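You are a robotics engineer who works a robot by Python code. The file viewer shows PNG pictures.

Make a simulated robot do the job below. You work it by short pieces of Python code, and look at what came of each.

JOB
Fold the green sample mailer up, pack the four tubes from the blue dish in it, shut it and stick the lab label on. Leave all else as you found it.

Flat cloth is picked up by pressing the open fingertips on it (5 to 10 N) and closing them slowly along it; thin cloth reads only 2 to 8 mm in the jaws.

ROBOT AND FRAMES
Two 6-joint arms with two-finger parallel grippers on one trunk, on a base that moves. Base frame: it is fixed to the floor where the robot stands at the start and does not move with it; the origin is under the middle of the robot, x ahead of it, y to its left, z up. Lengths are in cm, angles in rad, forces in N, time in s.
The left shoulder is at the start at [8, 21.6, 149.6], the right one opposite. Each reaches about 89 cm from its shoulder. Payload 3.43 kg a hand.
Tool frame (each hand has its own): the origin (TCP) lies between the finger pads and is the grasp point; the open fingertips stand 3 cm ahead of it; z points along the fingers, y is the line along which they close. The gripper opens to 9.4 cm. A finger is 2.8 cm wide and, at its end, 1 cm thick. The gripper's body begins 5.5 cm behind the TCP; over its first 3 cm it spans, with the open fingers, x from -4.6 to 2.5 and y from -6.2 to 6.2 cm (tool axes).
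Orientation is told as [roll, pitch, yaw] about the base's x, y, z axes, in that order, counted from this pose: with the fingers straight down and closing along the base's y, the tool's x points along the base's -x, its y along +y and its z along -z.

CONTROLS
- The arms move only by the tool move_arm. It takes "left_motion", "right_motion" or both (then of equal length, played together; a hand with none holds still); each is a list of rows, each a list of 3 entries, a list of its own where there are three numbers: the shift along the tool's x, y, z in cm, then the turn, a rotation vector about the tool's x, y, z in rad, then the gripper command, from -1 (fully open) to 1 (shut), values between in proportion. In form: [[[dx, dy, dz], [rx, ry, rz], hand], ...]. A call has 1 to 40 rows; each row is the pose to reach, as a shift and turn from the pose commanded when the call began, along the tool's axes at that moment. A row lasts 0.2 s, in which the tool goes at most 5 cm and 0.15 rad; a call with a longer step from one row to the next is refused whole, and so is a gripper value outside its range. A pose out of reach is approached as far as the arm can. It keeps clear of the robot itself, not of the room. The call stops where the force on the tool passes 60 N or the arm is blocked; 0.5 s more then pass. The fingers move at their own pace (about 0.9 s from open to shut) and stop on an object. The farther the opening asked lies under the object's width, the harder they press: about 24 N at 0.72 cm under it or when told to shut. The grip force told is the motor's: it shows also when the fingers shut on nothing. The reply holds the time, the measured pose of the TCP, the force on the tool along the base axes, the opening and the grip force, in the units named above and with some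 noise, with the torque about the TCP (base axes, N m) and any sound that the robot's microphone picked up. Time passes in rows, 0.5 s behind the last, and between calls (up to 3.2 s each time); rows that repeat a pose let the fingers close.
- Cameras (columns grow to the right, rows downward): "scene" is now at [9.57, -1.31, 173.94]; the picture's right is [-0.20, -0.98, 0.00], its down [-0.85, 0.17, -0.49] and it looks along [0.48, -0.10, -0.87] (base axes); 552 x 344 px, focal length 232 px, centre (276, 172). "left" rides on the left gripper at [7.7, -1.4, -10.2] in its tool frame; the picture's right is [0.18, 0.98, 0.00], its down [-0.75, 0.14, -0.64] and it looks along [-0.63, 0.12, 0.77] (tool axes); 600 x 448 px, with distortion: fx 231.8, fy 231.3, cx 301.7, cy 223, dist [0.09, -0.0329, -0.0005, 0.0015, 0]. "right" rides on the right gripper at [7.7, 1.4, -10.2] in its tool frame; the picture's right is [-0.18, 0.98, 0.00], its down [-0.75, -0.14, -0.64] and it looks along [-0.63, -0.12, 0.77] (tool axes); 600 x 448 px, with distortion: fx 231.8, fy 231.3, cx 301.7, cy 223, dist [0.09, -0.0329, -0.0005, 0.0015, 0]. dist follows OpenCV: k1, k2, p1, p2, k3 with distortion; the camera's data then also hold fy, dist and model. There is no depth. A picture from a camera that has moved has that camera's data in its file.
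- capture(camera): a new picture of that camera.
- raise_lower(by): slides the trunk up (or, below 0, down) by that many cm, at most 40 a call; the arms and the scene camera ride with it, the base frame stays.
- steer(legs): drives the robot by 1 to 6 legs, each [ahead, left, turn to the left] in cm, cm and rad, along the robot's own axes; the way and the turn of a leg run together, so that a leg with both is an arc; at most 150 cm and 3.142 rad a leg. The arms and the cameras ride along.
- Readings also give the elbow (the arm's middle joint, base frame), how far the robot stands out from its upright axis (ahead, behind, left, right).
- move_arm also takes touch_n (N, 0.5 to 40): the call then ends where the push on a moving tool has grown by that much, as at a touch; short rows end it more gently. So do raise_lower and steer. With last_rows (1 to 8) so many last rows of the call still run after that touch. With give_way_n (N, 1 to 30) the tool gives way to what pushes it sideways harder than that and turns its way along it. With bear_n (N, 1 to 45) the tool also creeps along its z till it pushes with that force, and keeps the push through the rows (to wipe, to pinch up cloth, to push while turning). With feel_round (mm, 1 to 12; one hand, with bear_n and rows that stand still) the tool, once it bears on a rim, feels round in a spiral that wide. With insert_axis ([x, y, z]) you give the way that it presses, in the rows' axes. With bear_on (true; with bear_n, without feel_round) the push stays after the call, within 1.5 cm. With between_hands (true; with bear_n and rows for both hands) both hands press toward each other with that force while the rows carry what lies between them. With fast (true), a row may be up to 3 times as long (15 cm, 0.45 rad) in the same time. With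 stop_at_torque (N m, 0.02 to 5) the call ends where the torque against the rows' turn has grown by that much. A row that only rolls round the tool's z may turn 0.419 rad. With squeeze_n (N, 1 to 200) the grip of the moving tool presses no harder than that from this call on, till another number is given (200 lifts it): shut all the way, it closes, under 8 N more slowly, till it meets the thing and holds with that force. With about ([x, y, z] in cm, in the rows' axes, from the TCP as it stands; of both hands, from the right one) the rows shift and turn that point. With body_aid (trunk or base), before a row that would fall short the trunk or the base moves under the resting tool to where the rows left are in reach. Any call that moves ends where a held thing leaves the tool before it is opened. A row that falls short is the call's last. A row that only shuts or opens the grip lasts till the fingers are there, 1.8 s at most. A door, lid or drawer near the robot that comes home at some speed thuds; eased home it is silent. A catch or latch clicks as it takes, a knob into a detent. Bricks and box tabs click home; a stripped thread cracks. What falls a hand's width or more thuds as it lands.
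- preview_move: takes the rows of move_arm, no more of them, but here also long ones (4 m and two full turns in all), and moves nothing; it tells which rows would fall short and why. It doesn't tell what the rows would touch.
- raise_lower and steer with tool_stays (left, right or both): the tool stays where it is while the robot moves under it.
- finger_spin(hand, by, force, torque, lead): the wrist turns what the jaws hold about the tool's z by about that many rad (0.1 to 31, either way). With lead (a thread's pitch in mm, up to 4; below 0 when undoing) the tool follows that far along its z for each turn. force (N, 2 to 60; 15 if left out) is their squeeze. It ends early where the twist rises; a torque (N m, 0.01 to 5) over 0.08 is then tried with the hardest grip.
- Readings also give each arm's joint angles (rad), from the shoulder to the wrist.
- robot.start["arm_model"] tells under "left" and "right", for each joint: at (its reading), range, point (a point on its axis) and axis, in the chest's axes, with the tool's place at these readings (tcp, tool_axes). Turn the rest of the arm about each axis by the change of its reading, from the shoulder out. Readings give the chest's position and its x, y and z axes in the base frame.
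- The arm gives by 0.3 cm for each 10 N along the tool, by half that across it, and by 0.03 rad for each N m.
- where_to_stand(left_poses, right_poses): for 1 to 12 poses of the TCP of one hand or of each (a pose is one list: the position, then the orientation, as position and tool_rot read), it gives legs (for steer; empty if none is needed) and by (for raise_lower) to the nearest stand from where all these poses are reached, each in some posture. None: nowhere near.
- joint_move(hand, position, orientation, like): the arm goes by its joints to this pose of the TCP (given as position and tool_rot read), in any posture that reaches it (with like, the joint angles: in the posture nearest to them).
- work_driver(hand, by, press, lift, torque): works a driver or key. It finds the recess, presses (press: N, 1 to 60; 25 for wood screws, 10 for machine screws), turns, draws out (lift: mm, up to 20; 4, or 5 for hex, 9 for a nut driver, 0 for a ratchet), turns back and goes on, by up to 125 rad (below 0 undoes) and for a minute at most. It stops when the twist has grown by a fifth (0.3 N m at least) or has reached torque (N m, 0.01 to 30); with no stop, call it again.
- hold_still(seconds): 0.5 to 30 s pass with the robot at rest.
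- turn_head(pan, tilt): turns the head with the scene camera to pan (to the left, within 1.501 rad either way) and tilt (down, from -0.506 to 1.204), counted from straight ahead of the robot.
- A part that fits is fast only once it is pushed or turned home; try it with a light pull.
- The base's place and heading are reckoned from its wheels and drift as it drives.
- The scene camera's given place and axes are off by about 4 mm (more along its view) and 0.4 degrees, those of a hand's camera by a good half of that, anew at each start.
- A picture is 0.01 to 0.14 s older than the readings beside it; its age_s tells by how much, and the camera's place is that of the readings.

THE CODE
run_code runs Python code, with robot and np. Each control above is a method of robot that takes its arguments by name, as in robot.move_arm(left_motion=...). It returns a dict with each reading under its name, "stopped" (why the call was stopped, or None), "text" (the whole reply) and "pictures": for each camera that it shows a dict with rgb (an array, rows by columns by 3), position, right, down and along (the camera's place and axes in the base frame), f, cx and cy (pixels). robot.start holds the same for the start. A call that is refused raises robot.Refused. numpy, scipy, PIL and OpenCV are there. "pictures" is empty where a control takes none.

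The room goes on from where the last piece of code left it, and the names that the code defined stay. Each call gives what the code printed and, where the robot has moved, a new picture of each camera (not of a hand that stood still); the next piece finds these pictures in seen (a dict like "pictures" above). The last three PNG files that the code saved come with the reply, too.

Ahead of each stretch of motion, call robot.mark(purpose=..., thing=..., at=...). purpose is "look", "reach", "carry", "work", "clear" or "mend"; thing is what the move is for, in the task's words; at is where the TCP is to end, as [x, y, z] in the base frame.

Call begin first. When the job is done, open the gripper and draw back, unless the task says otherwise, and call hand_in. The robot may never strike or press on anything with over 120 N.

Request:
begin()

```text
The code runs in /workdir/runs/start0.
clock: 0.0
left_position: [44.85, 10.49, 100.02]
left_tool_rot: [-0.001, 0.002, -0.001]
left_ft_force: [0.3, -0.1, 0.7]
left_torque: [-0.02, -0.01, 0.01]
left_width: 9.44
left_grip_force: 0.1
left_joint angles: [-0.291, 0.098, 0.0, 1.799, 0.0, -1.897, 0.291]
left_elbow: [14.97, 19.66, 113.84]
right_position: [50.73, -38.93, 106.45]
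right_tool_rot: [-0.001, -0.004, 0.002]
right_ft_force: [1.2, 0.1, 0.5]
right_torque: [0.0, 0.01, -0.02]
right_width: 9.4
right_grip_force: 0.0
right_joint angles: [0.386, 0.344, 0.0, 1.67, 0.0, -2.011, -0.386]
right_elbow: [22.71, -27.51, 116.72]
trunk travel left (down, up): [-82.7, 1.3]
robot x, y, heading: [0.14, -0.06, 0.005]
stands out: [55.7, 33.2, 30.4, 45.1]
chest position: [-0.03, -0.07, 149.49]
chest axes: [[1.0, 0.0, -0.0002], [0.0, 1.0, 0.0001], [0.0002, -0.0001, 1.0]]
head pan, tilt: [-0.197, 1.056]
at 0 s; pictures: scene, right, left
```

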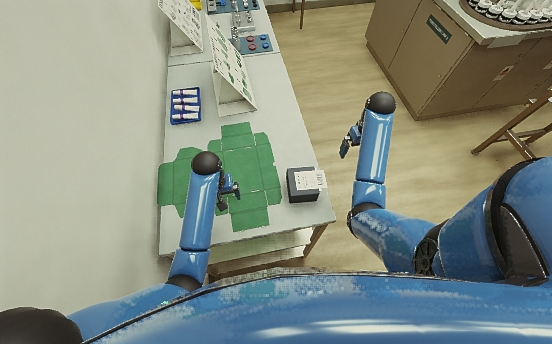

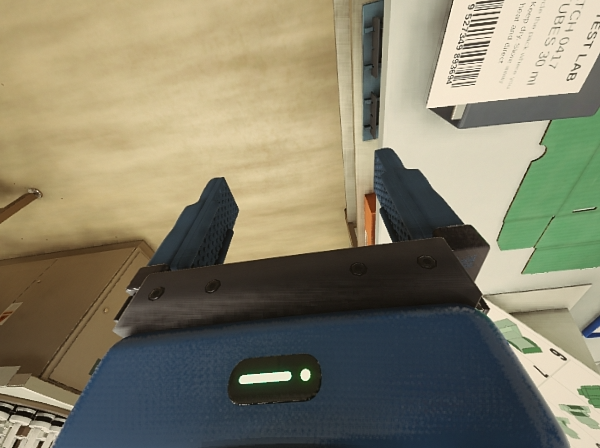

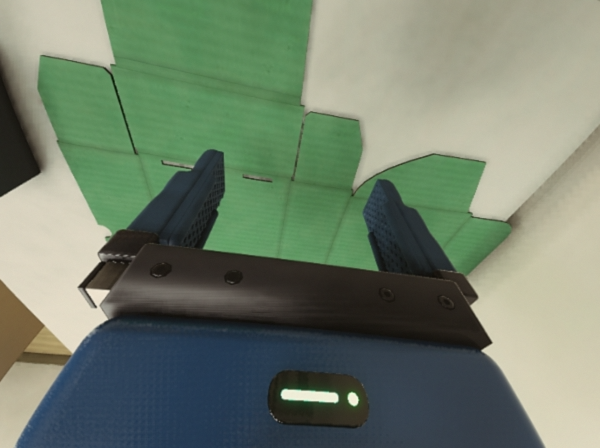

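```python
import numpy as np, cv2
from PIL import Image
print(robot.start.keys())
for k,v in robot.start.items():
    if k not in ('pictures','text'): print(k, v)
P=robot.start['pictures']
for c in P:
    print(c,{k:v for k,v in P[c].items() if k!='rgb'})
def save(img,name,box=None,s=3):
    if box: img=img[box[1]:box[3],box[0]:box[2]]
    Image.fromarray(cv2.resize(img,None,fx=s,fy=s,interpolation=cv2.INTER_CUBIC)).save(name)
save(P['scene']['rgb'],'a.png',(140,0,360,270),5)
```

```text
dict_keys(['stopped', 'text', 'clock', 'left_position', 'left_tool_rot', 'left_ft_force', 'left_torque', 'left_width', 'left_grip_force', 'left_joint angles', 'left_elbow', 'right_position', 'right_tool_rot', 'right_ft_force', 'right_torque', 'right_width', 'right_grip_force', 'right_joint angles', 'right_elbow', 'trunk travel left (down, up)', 'robot x, y, heading', 'stands out', 'chest position', 'chest axes', 'head pan, tilt', 'pictures', 'arm_model'])
stopped None
clock 0.0
left_position [44.85, 10.49, 100.02]
left_tool_rot [-0.001, 0.002, -0.001]
left_ft_force [0.3, -0.1, 0.7]
left_torque [-0.02, -0.01, 0.01]
left_width 9.44
left_grip_force 0.1
left_joint angles [-0.291, 0.098, 0.0, 1.799, 0.0, -1.897, 0.291]
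left_elbow [14.97, 19.66, 113.84]
right_position [50.73, -38.93, 106.45]
right_tool_rot [-0.001, -0.004, 0.002]
right_ft_force [1.2, 0.1, 0.5]
right_torque [0.0, 0.01, -0.02]
right_width 9.4
right_grip_force 0.0
right_joint angles [0.386, 0.344, 0.0, 1.67, 0.0, -2.011, -0.386]
right_elbow [22.71, -27.51, 116.72]
trunk travel left (down, up) [-82.7, 1.3]
robot x, y, heading [0.14, -0.06, 0.005]
stands out [55.7, 33.2, 30.4, 45.1]
chest position [-0.03, -0.07, 149.49]
chest axes [[1.0, 0.0, -0.0002], [0.0, 1.0, 0.0001], [0.0002, -0.0001, 1.0]]
head pan, tilt [-0.197, 1.056]
arm_model {'left': {'at': [-0.2906, 0.09687, 0.0, 1.79943, 0.0, -1.8963, 0.2906], 'range': [[-1.8675, 1.8675], [-1.15192, 2.16421], [0.0, 0.0], [0.03491, 2.56563], [-2.86234, 2.86234], [-2.00713, 2.00713], [-3.00197, 3.00197]], 'point': [[7.97, 21.57, 10.21], [7.97, 21.57, 0.02], [8.98, 21.27, -10.8], [14.87, 19.51, -35.69], [25.22, 16.41, -35.95], [44.82, 10.55, -29.03], [44.83, 10.55, -36.03]], 'axis': [[-0.0002, 0.0001, 1.0], [-0.2866, -0.9581, 0.0], [0.0, 0.0, 0.0], [-0.2866, -0.9581, 0.0], [-0.9077, 0.2715, -0.3201], [-0.2865, -0.9581, -0.0001], [-0.0002, 0.0, 1.0]], 'slides': [False, False, False, False, False, False, False], 'tcp': [44.83, 10.55, -49.53], 'tool_axes': [[-1.0, 0.0, -0.0002], [0.0, 1.0, 0.0], [0.0002, 0.0, -1.0]]}, 'right': {'at': [0.38589, 0.34296, 0.0, 1.67045, 0.0, -2.00992, -0.38589], 'range': [[-1.8675, 1.8675], [-1.15192, 2.16421], [0.0, 0.0], [0.03491, 2.56563], [-2.86234, 2.86234], [-2.00713, 2.00713], [-3.00197, 3.00197]], 'point': [[7.97, -21.55, 10.21], [7.97, -21.55, 0.02], [11.36, -22.93, -10.21], [22.5, -27.46, -32.86], [32.47, -31.51, -31.85], [50.55, -38.85, -22.6], [50.57, -38.86, -29.6]], 'axis': [[0.0002, -0.0001, -1.0], [-0.3764, -0.9265, 0.0], [0.0, 0.0, 0.0],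 [-0.3764, -0.9265, 0.0], [0.8371, -0.3401, 0.4285], [-0.3764, -0.9265, 0.0], [0.0033, -0.0014, -1.0]], 'slides': [False, False, False, False, False, False, False], 'tcp': [50.62, -38.88, -43.1], 'tool_axes': [[-1.0, 0.0, -0.0033], [0.0, 1.0, -0.0014], [0.0033, -0.0014, -1.0]]}}
scene {'position': array([  9.57,  -1.31, 173.94]), 'right': array([-0.1951, -0.9808,  0.    ]), 'down': array([-0.8538,  0.1699, -0.4922]), 'along': array([ 0.4827, -0.096 , -0.8705]), 'f': 232.4, 'cx': 276.0, 'cy': 172.0, 'age_s': 0.025}
right {'position': array([ 43.01, -37.57, 116.64]), 'right': array([ 0.1849,  0.9828, -0.0015]), 'down': array([ 0.7514, -0.1403,  0.6448]), 'along': array([ 0.6335, -0.1204, -0.7644]), 'f': 231.8, 'cx': 301.7, 'cy': 223.0, 'fy': 231.3, 'dist': array([ 0.09  , -0.0329, -0.0005,  0.0015,  0.    ]), 'model': 'radial', 'age_s': 0.038}
left {'position': array([ 37.26,   9.18, 110.39]), 'right': array([-1.845e-01,  9.828e-01,  1.000e-04]), 'down': array([0.7536, 0.1415, 0.642 ]), 'along': array([ 0.6309,  0.1186, -0.7668]), 'f': 231.8, 'cx': 301.7, 'cy': 223.0, 'fy': 231.3, 'dist': array([ 0.09  , -0.0329, -0.0005,  0.0015,  0.    ]), 'model': 'radial', 'age_s': 0.025}
at 0 s; pictures: a.png
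```

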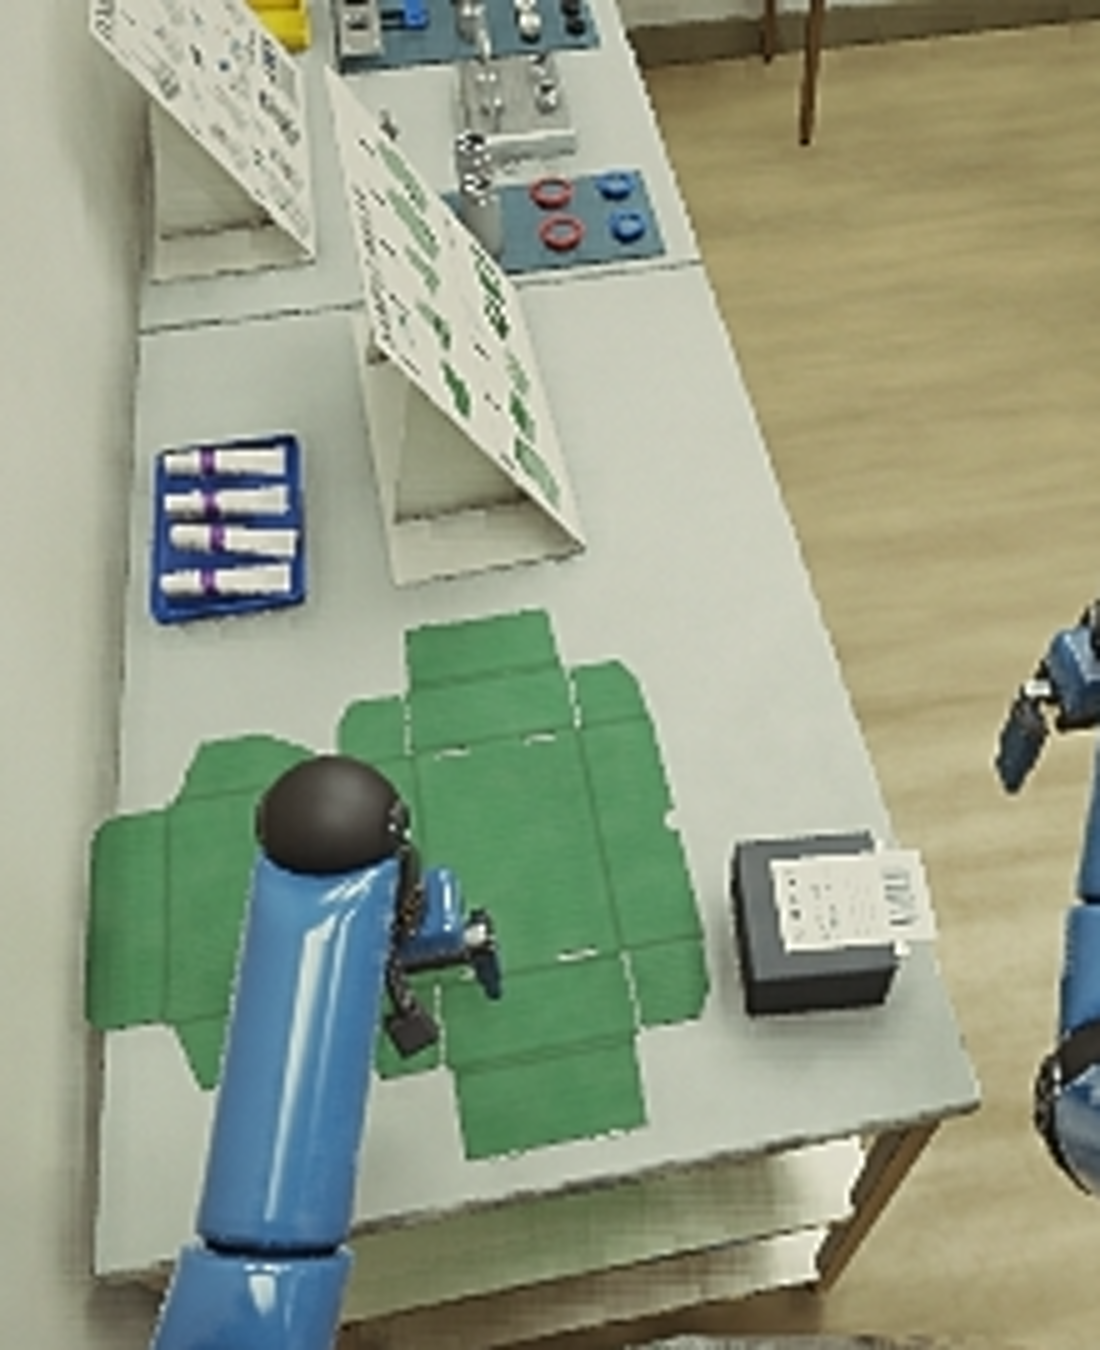

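```python
from scipy.spatial.transform import Rotation as Rot
def ray(p,uv):
    u,v=uv
    if 'dist' in p:
        K=np.array([[p['f'],0,p['cx']],[0,p['fy'],p['cy']],[0,0,1]])
        xy=cv2.undistortPointsIter(np.array([[[u,v]]],float),K,np.array(p['dist']),None,None,(3,100,1e-9))[0,0]
    else: xy=[(u-p['cx'])/p['f'],(v-p['cy'])/p['f']]
    d=np.array(p['along'])+xy[0]*np.array(p['right'])+xy[1]*np.array(p['down'])
    return np.array(p['position'],float),d/np.linalg.norm(d)
def onz(p,uv,z):
    o,d=ray(p,uv); return o+d*(z-o[2])/d[2]
def proj(p,X):
    X=np.atleast_2d(X)-np.array(p['position'])
    c=np.stack([X@p['right'],X@p['down'],X@p['along']],-1)
    x=c[:,0]/c[:,2]; y=c[:,1]/c[:,2]
    if 'dist' in p:
        k1,k2,p1,p2,k3=p['dist']; r2=np.minimum(x*x+y*y,2.9); f=1+k1*r2+k2*r2*r2
        x,y=x*f+2*p1*x*y+p2*(r2+2*x*x), y*f+p1*(r2+2*y*y)+2*p2*x*y
        uv=np.stack([x*p['f']+p['cx'],y*p['fy']+p['cy']],-1)
    else: uv=np.stack([x*p['f']+p['cx'],y*p['f']+p['cy']],-1)
    uv[c[:,2]<=0.1]=-1000
    return uv
def tri(*obs):
    A=np.zeros((3,3));b=np.zeros(3);rs=[]
    for p,uv in obs:
        o,d=ray(p,uv);M=np.eye(3)-np.outer(d,d);A+=M;b+=M@o;rs.append((o,M))
    X=np.linalg.solve(A,b)
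    return X.round(2),[round(float(np.linalg.norm(M@(X-o))),2) for o,M in rs]
def ortho(p,z,x0,x1,y0,y1,s=15,grid=5):
    xs=x1-(np.arange(int((x1-x0)*s))+.5)/s; ys=y1-(np.arange(int((y1-y0)*s))+.5)/s
    XX,YY=np.meshgrid(xs,ys,indexing='ij')
    uv=proj(p,np.stack([XX.ravel(),YY.ravel(),np.full(XX.size,z)],-1)).astype(np.float32)
    im=cv2.remap(p['rgb'],uv[:,0].reshape(XX.shape),uv[:,1].reshape(XX.shape),cv2.INTER_CUBIC)
    if grid:
        for x in np.arange(np.ceil(x0/grid)*grid,x1,grid):
            r=int((x1-x)*s); cv2.putText(im,'%g'%x,(0,r),0,.4,(255,0,0),1)
            for y in np.arange(np.ceil(y0/grid)*grid,y1,grid):
                c=int((y1-y)*s); cv2.drawMarker(im,(c,r),(255,0,0),0,6,1)
        for y in np.arange(np.ceil(y0/grid)*grid,y1,grid):
            cv2.putText(im,'%g'%y,(int((y1-y)*s),12),0,.4,(255,0,0),1)
    return im
def zoom(p,name,box=None,s=3,g=20):
    img=p['rgb']
    if box is None: box=(0,0,img.shape[1],img.shape[0])
    im=cv2.resize(img[box[1]:box[3],box[0]:box[2]],None,fx=s,fy=s,interpolation=cv2.INTER_CUBIC)
    if g:
        for u in range(-(-box[0]//g)*g,box[2],g):
            c=int((u-box[0]+.5)*s); cv2.putText(im,str(u),(c,12),0,.4,(255,0,0),1)
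            for v in range(-(-box[1]//g)*g,box[3],g):
                cv2.drawMarker(im,(c,int((v-box[1]+.5)*s)),(255,0,0),0,5,1)
        for v in range(-(-box[1]//g)*g,box[3],g): cv2.putText(im,str(v),(0,int((v-box[1]+.5)*s)),0,.4,(255,0,0),1)
    Image.fromarray(im).save(name)
P0=P
zoom(P['left'],'a.png',(20,0,530,300),3)
zoom(P['scene'],'b.png',(150,110,340,260),7,10)
zoom(P['right'],'c.png',(380,0,600,448),3)
```

```text
at 0 s; pictures: a.png, b.png, c.png
```

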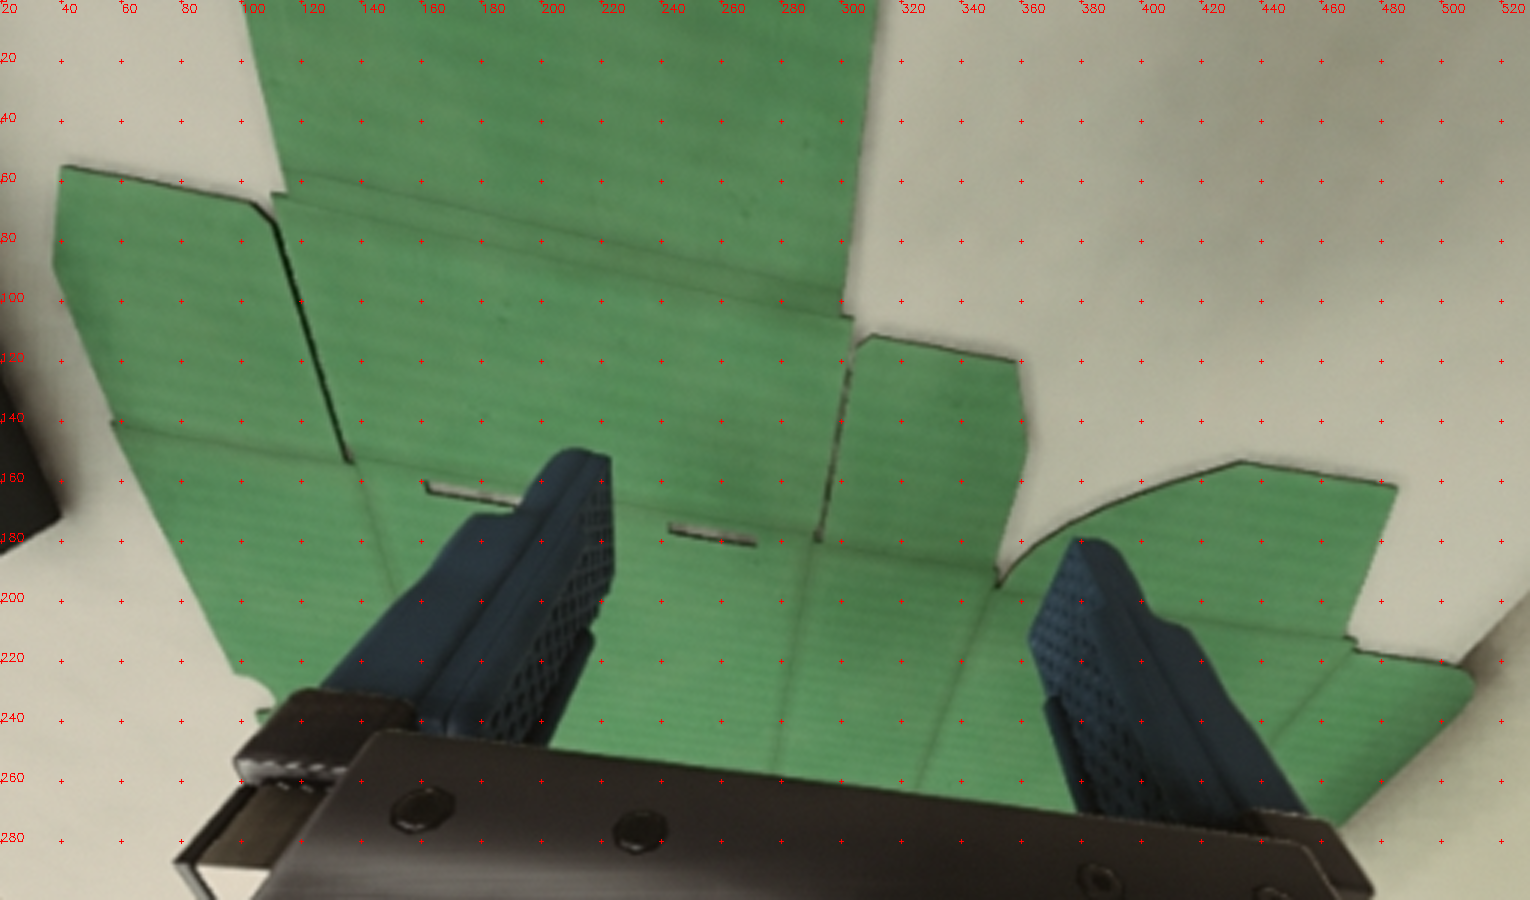

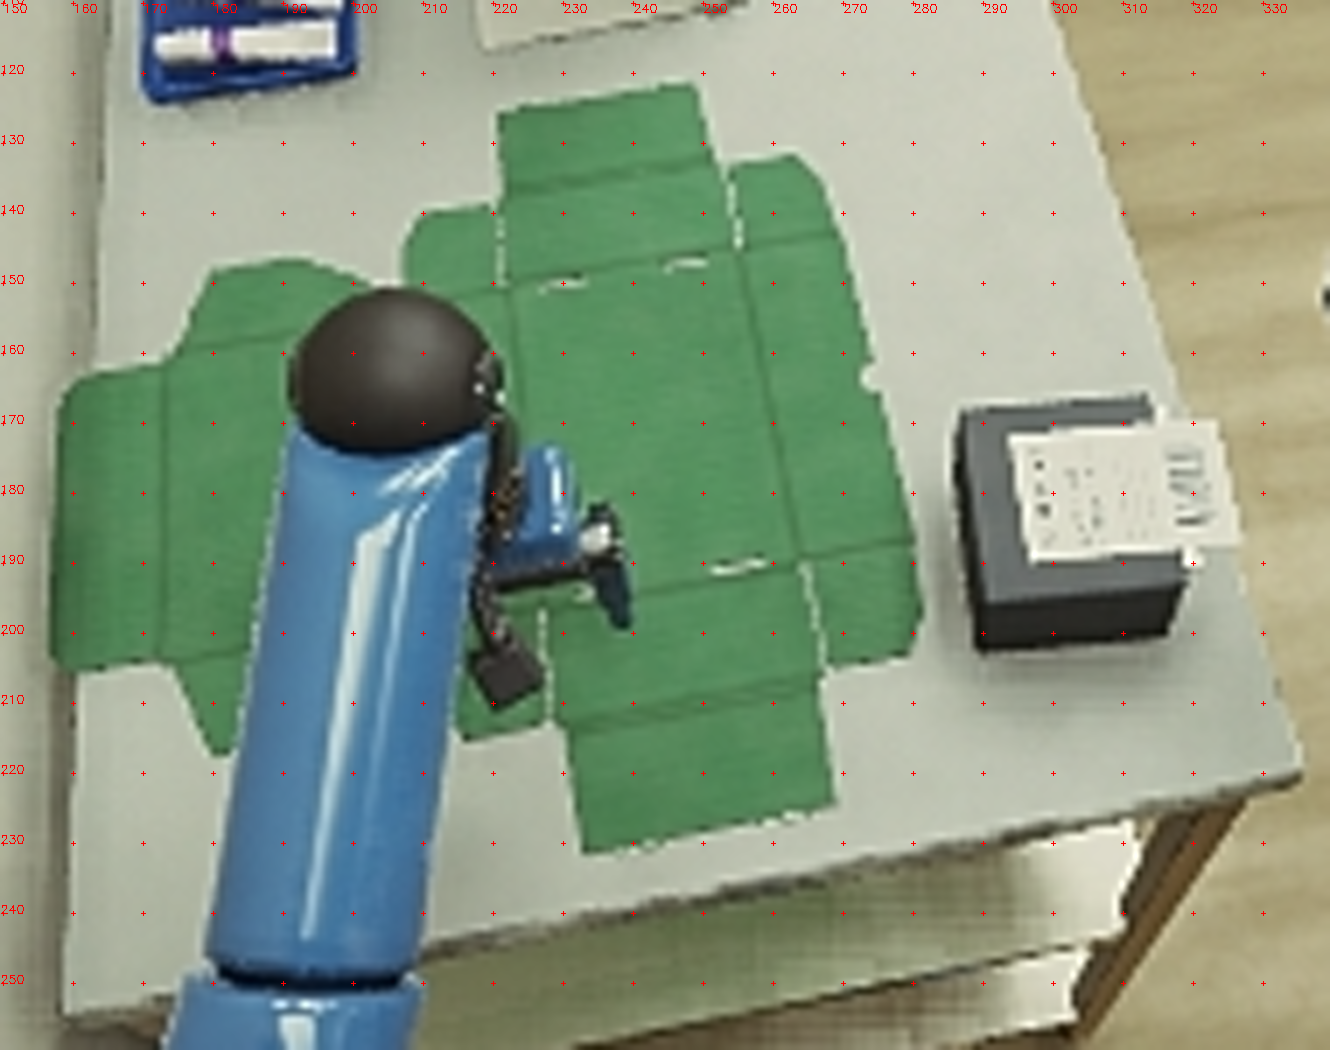

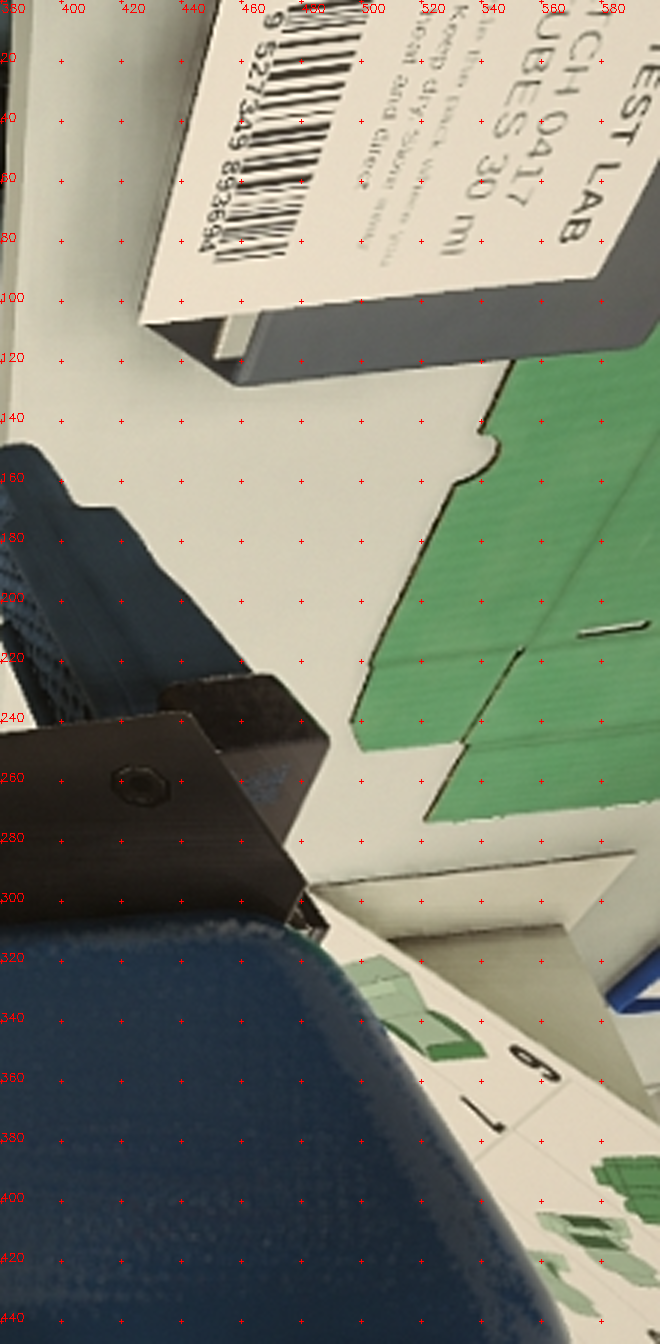

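```python
S,L,R=P0['scene'],P0['left'],P0['right']
print(tri((S,(263.5,189.5)),(L,(136,154))))
print(tri((S,(279,186.5)),(L,(57,141))))
print(tri((S,(279.5,203)),(L,(40.5,55))))
print(tri((S,(180,217.5)),(L,(485,161.5))))
print(tri((S,(216,215.3)),(L,(358.5,120.5))))
print(tri((S,(255.3,145.3)),(R,(553,217))))
print(tri((S,(248.5,121.5)),(R,(521,273))))
print(tri((S,(272.5,163.5)),(R,(546,150)),(L,(111,232))))
print('label',tri((S,(323,169.5)),(R,(426,107.5))),tri((S,(293.5,171.5)),(R,(578,92))))
```

```text
(array([49.46, -4.17, 89.24]), [0.13, 0.13])
(array([ 49.56, -10.54,  89.2 ]), [0.13, 0.13])
(array([42.87, -9.33, 88.67]), [0.02, 0.02])
(array([44.62, 29.07, 88.04]), [0.13, 0.13])
(array([42.77, 15.41, 88.38]), [0.08, 0.08])
(array([73.23, -4.3 , 87.3 ]), [0.01, 0.01])
(array([88.13, -3.16, 86.89]), [0.2, 0.2])
(array([ 61.35, -10.33,  87.94]), [0.37, 0.48, 0.21])
label (array([ 50.63, -28.35,  94.99]), [0.21, 0.21]) (array([ 51.95, -16.79,  94.91]), [0.29, 0.29])
at 0 s; pictures: none, as the robot has not moved
```

```python
Image.fromarray(ortho(S,88.2,25,125,-40,50,11)).save('a.png')
Image.fromarray(ortho(L,88.2,30,70,-20,45,20)).save('b.png')
Image.fromarray(ortho(R,88.2,45,105,-35,20,18)).save('c.png')
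```

```text
at 0 s; pictures: a.png, b.png, c.png
```

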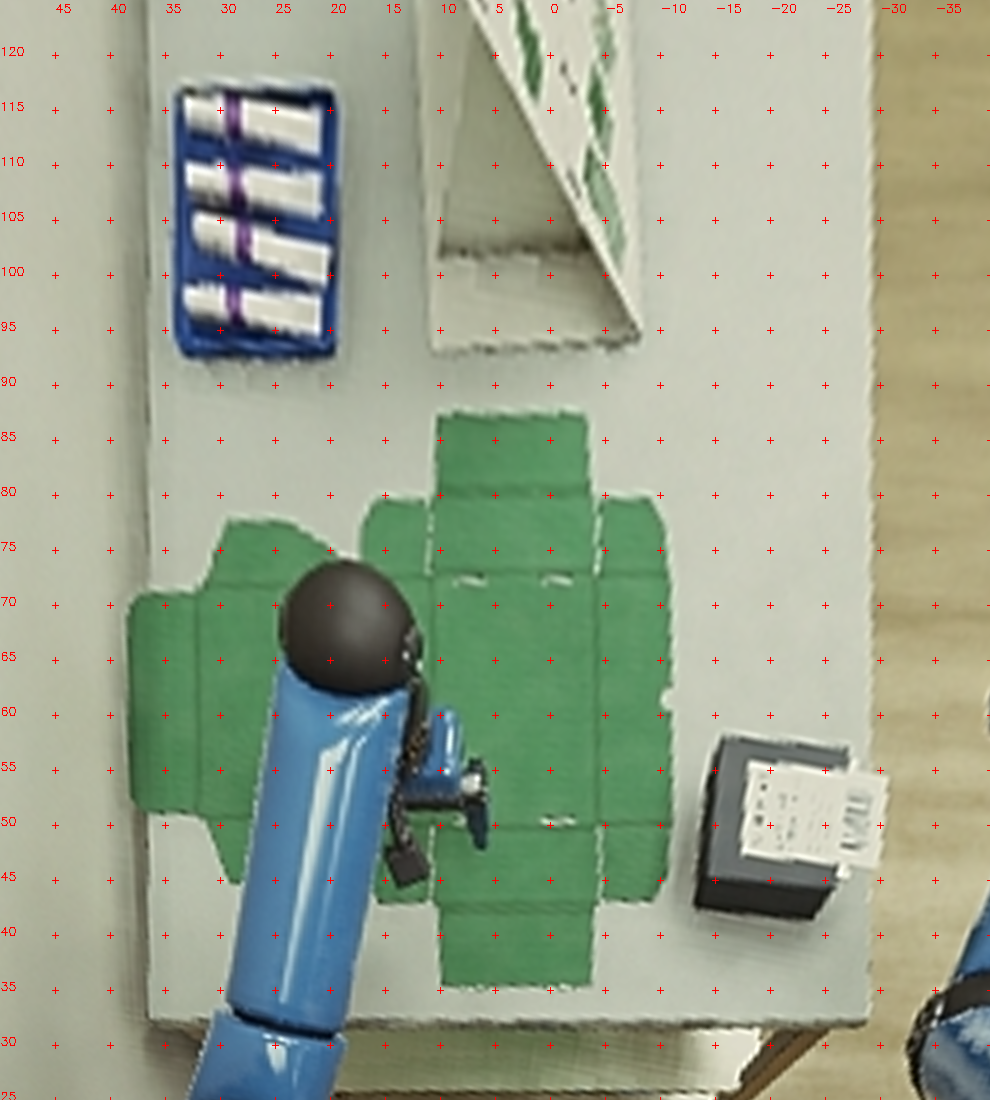

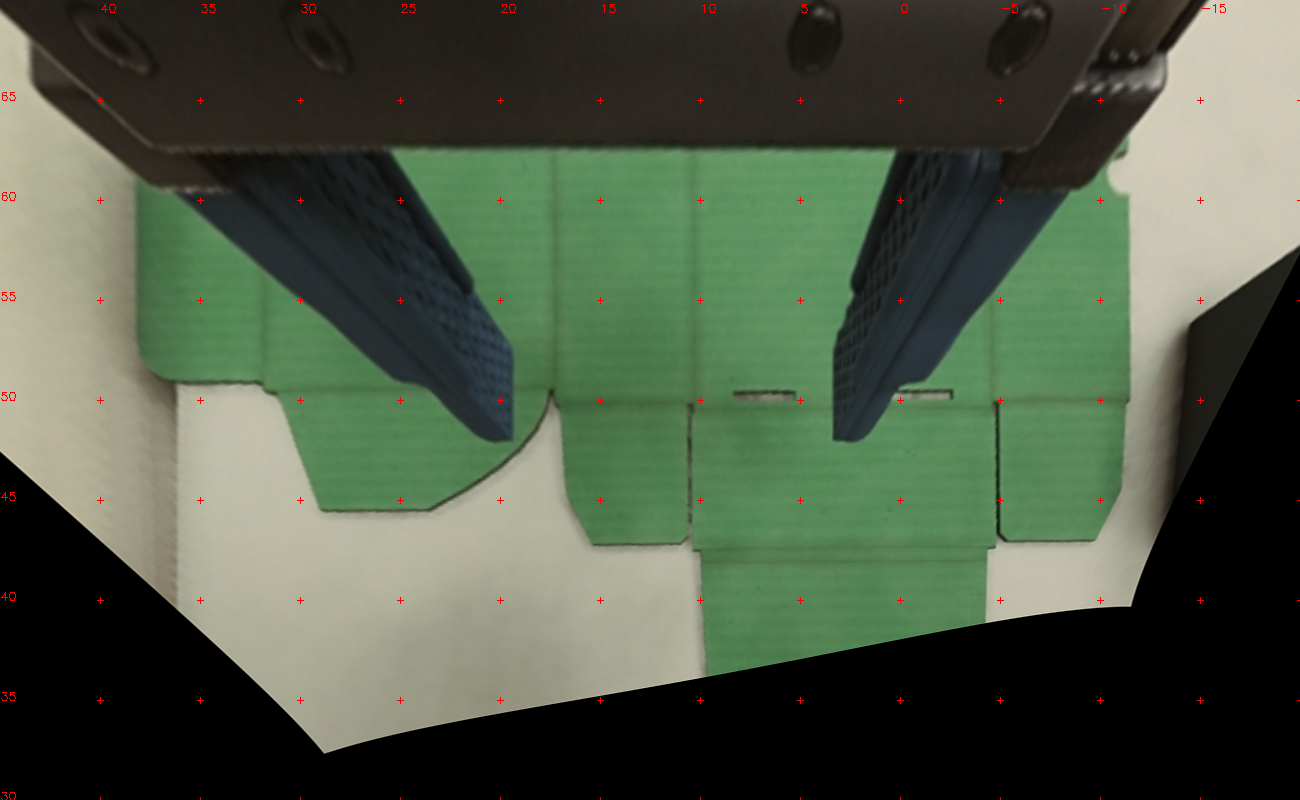

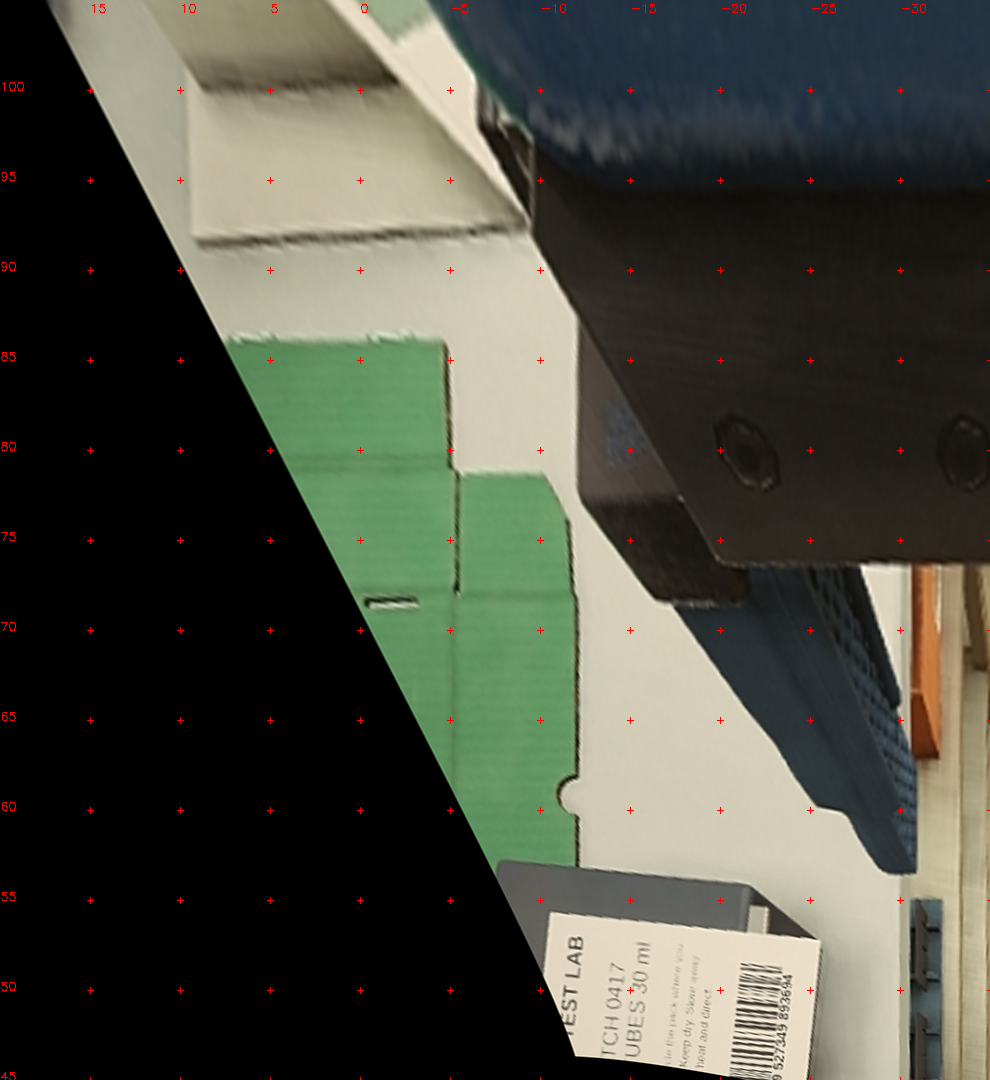

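```python
ims=[robot.capture(camera='scene')['pictures']['scene'] for i in range(6)]
Sm=dict(ims[0]); Sm['rgb']=np.mean([i['rgb'] for i in ims],0).astype(np.uint8)
src=np.float32([[215.5,68],[205,13],[241,45],[256.5,109]])
M=cv2.getPerspectiveTransform(src,np.float32([[0,0],[1000,0],[1000,750],[0,750]]))
Image.fromarray(cv2.warpPerspective(Sm['rgb'],M,(1000,750),flags=cv2.INTER_CUBIC)).save('a.png')
zoom(Sm,'b.png',(150,0,300,130),8,10)
for pit in (0,-0.5,-0.8):
  for x in (96,112):
    try:
        r=robot.where_to_stand(left_poses=[[x,27,91,0,pit,0]]); print(x,pit,r['text'])
    except Exception as e: print(e)
```

```text
96 0 legs: None
by: None
112 0 legs: None
by: None
96 -0.5 legs: None
by: None
112 -0.5 legs: None
by: None
96 -0.8 legs: [[0.0, 0.0, -0.524]]
by: -40.0
112 -0.8 legs: None
by: None
at 0 s; pictures: scene, a.png, b.png
```

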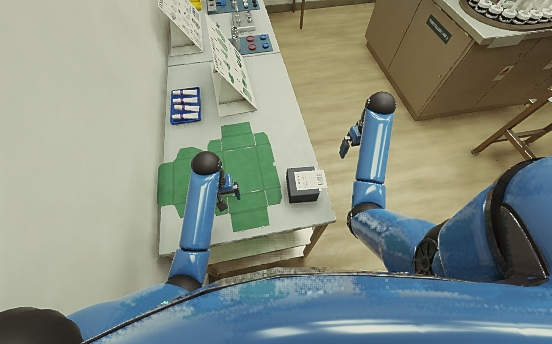

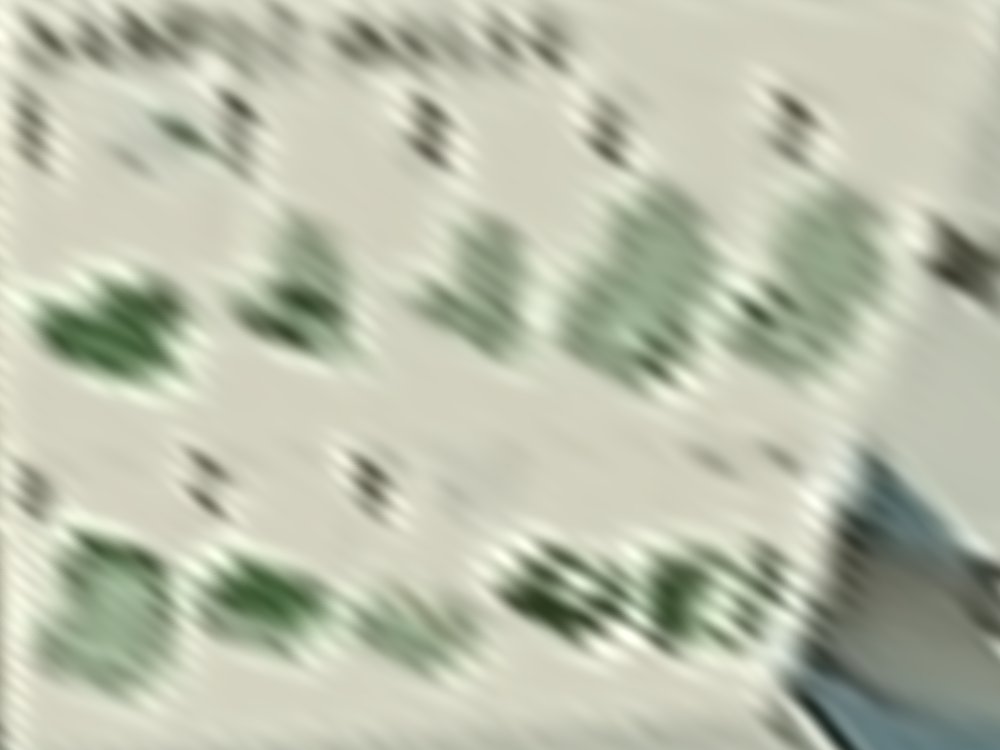

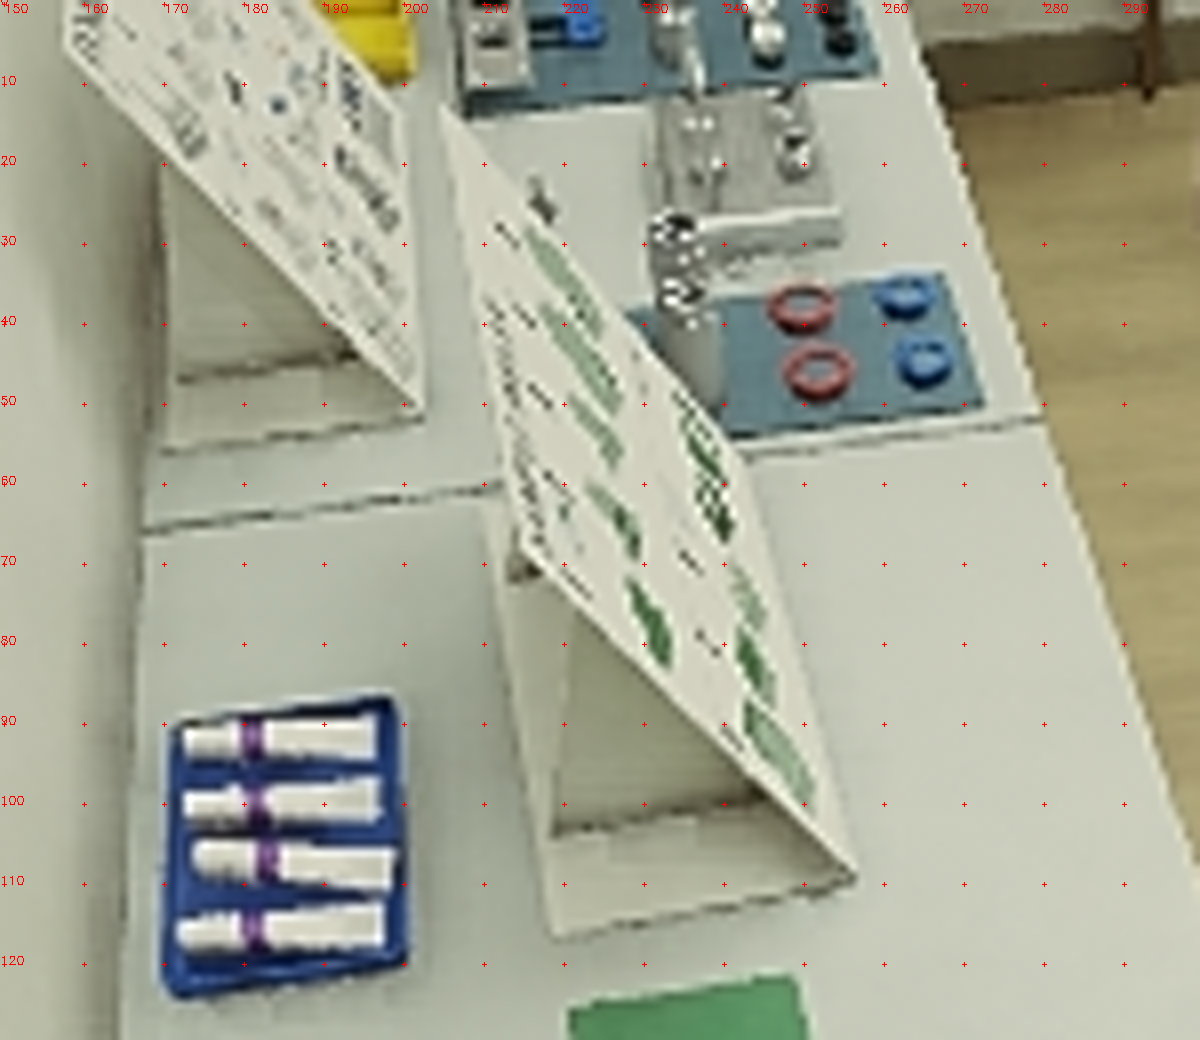

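```python
robot.mark(purpose='look',thing='floor in front of the bench',at=[50.7,-38.9,106.5])
r=robot.turn_head(pan=-1.2,tilt=0.85)
print(r['text']); print(r['pictures'].keys())
S1=robot.capture(camera='scene')['pictures']['scene']
zoom(S1,'a.png',None,2,40)
Image.fromarray(ortho(S1,0,-120,220,-260,40,3,20)).save('b.png')
Image.fromarray(ortho(S,0,-20,320,-260,40,3,20)).save('c.png')
```

```text
clock: 1.7
left_position: [44.85, 10.48, 100.02]
left_tool_rot: [-0.001, 0.002, -0.001]
left_ft_force: [-0.6, 0.1, 0.3]
left_torque: [0.04, 0.01, -0.05]
left_width: 9.44
left_grip_force: 0.1
left_joint angles: [-0.291, 0.098, 0.0, 1.799, 0.0, -1.897, 0.291]
left_elbow: [14.97, 19.66, 113.84]
right_position: [50.73, -38.94, 106.45]
right_tool_rot: [-0.001, -0.004, 0.002]
right_ft_force: [-0.2, 0.1, 0.3]
right_torque: [0.0, 0.01, 0.04]
right_width: 9.4
right_grip_force: 0.0
right_joint angles: [0.386, 0.344, 0.0, 1.67, 0.0, -2.011, -0.386]
right_elbow: [22.71, -27.51, 116.72]
trunk travel left (down, up): [-82.7, 1.3]
robot x, y, heading: [0.14, -0.06, 0.005]
stands out: [55.7, 33.2, 30.4, 45.1]
chest position: [-0.03, -0.07, 149.49]
chest axes: [[1.0, 0.0, -0.0002], [0.0, 1.0, 0.0001], [0.0002, -0.0001, 1.0]]
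head pan, tilt: [-1.201, 0.85]
dict_keys([])
at 2 s; pictures: scene, a.png, b.png, c.png
```

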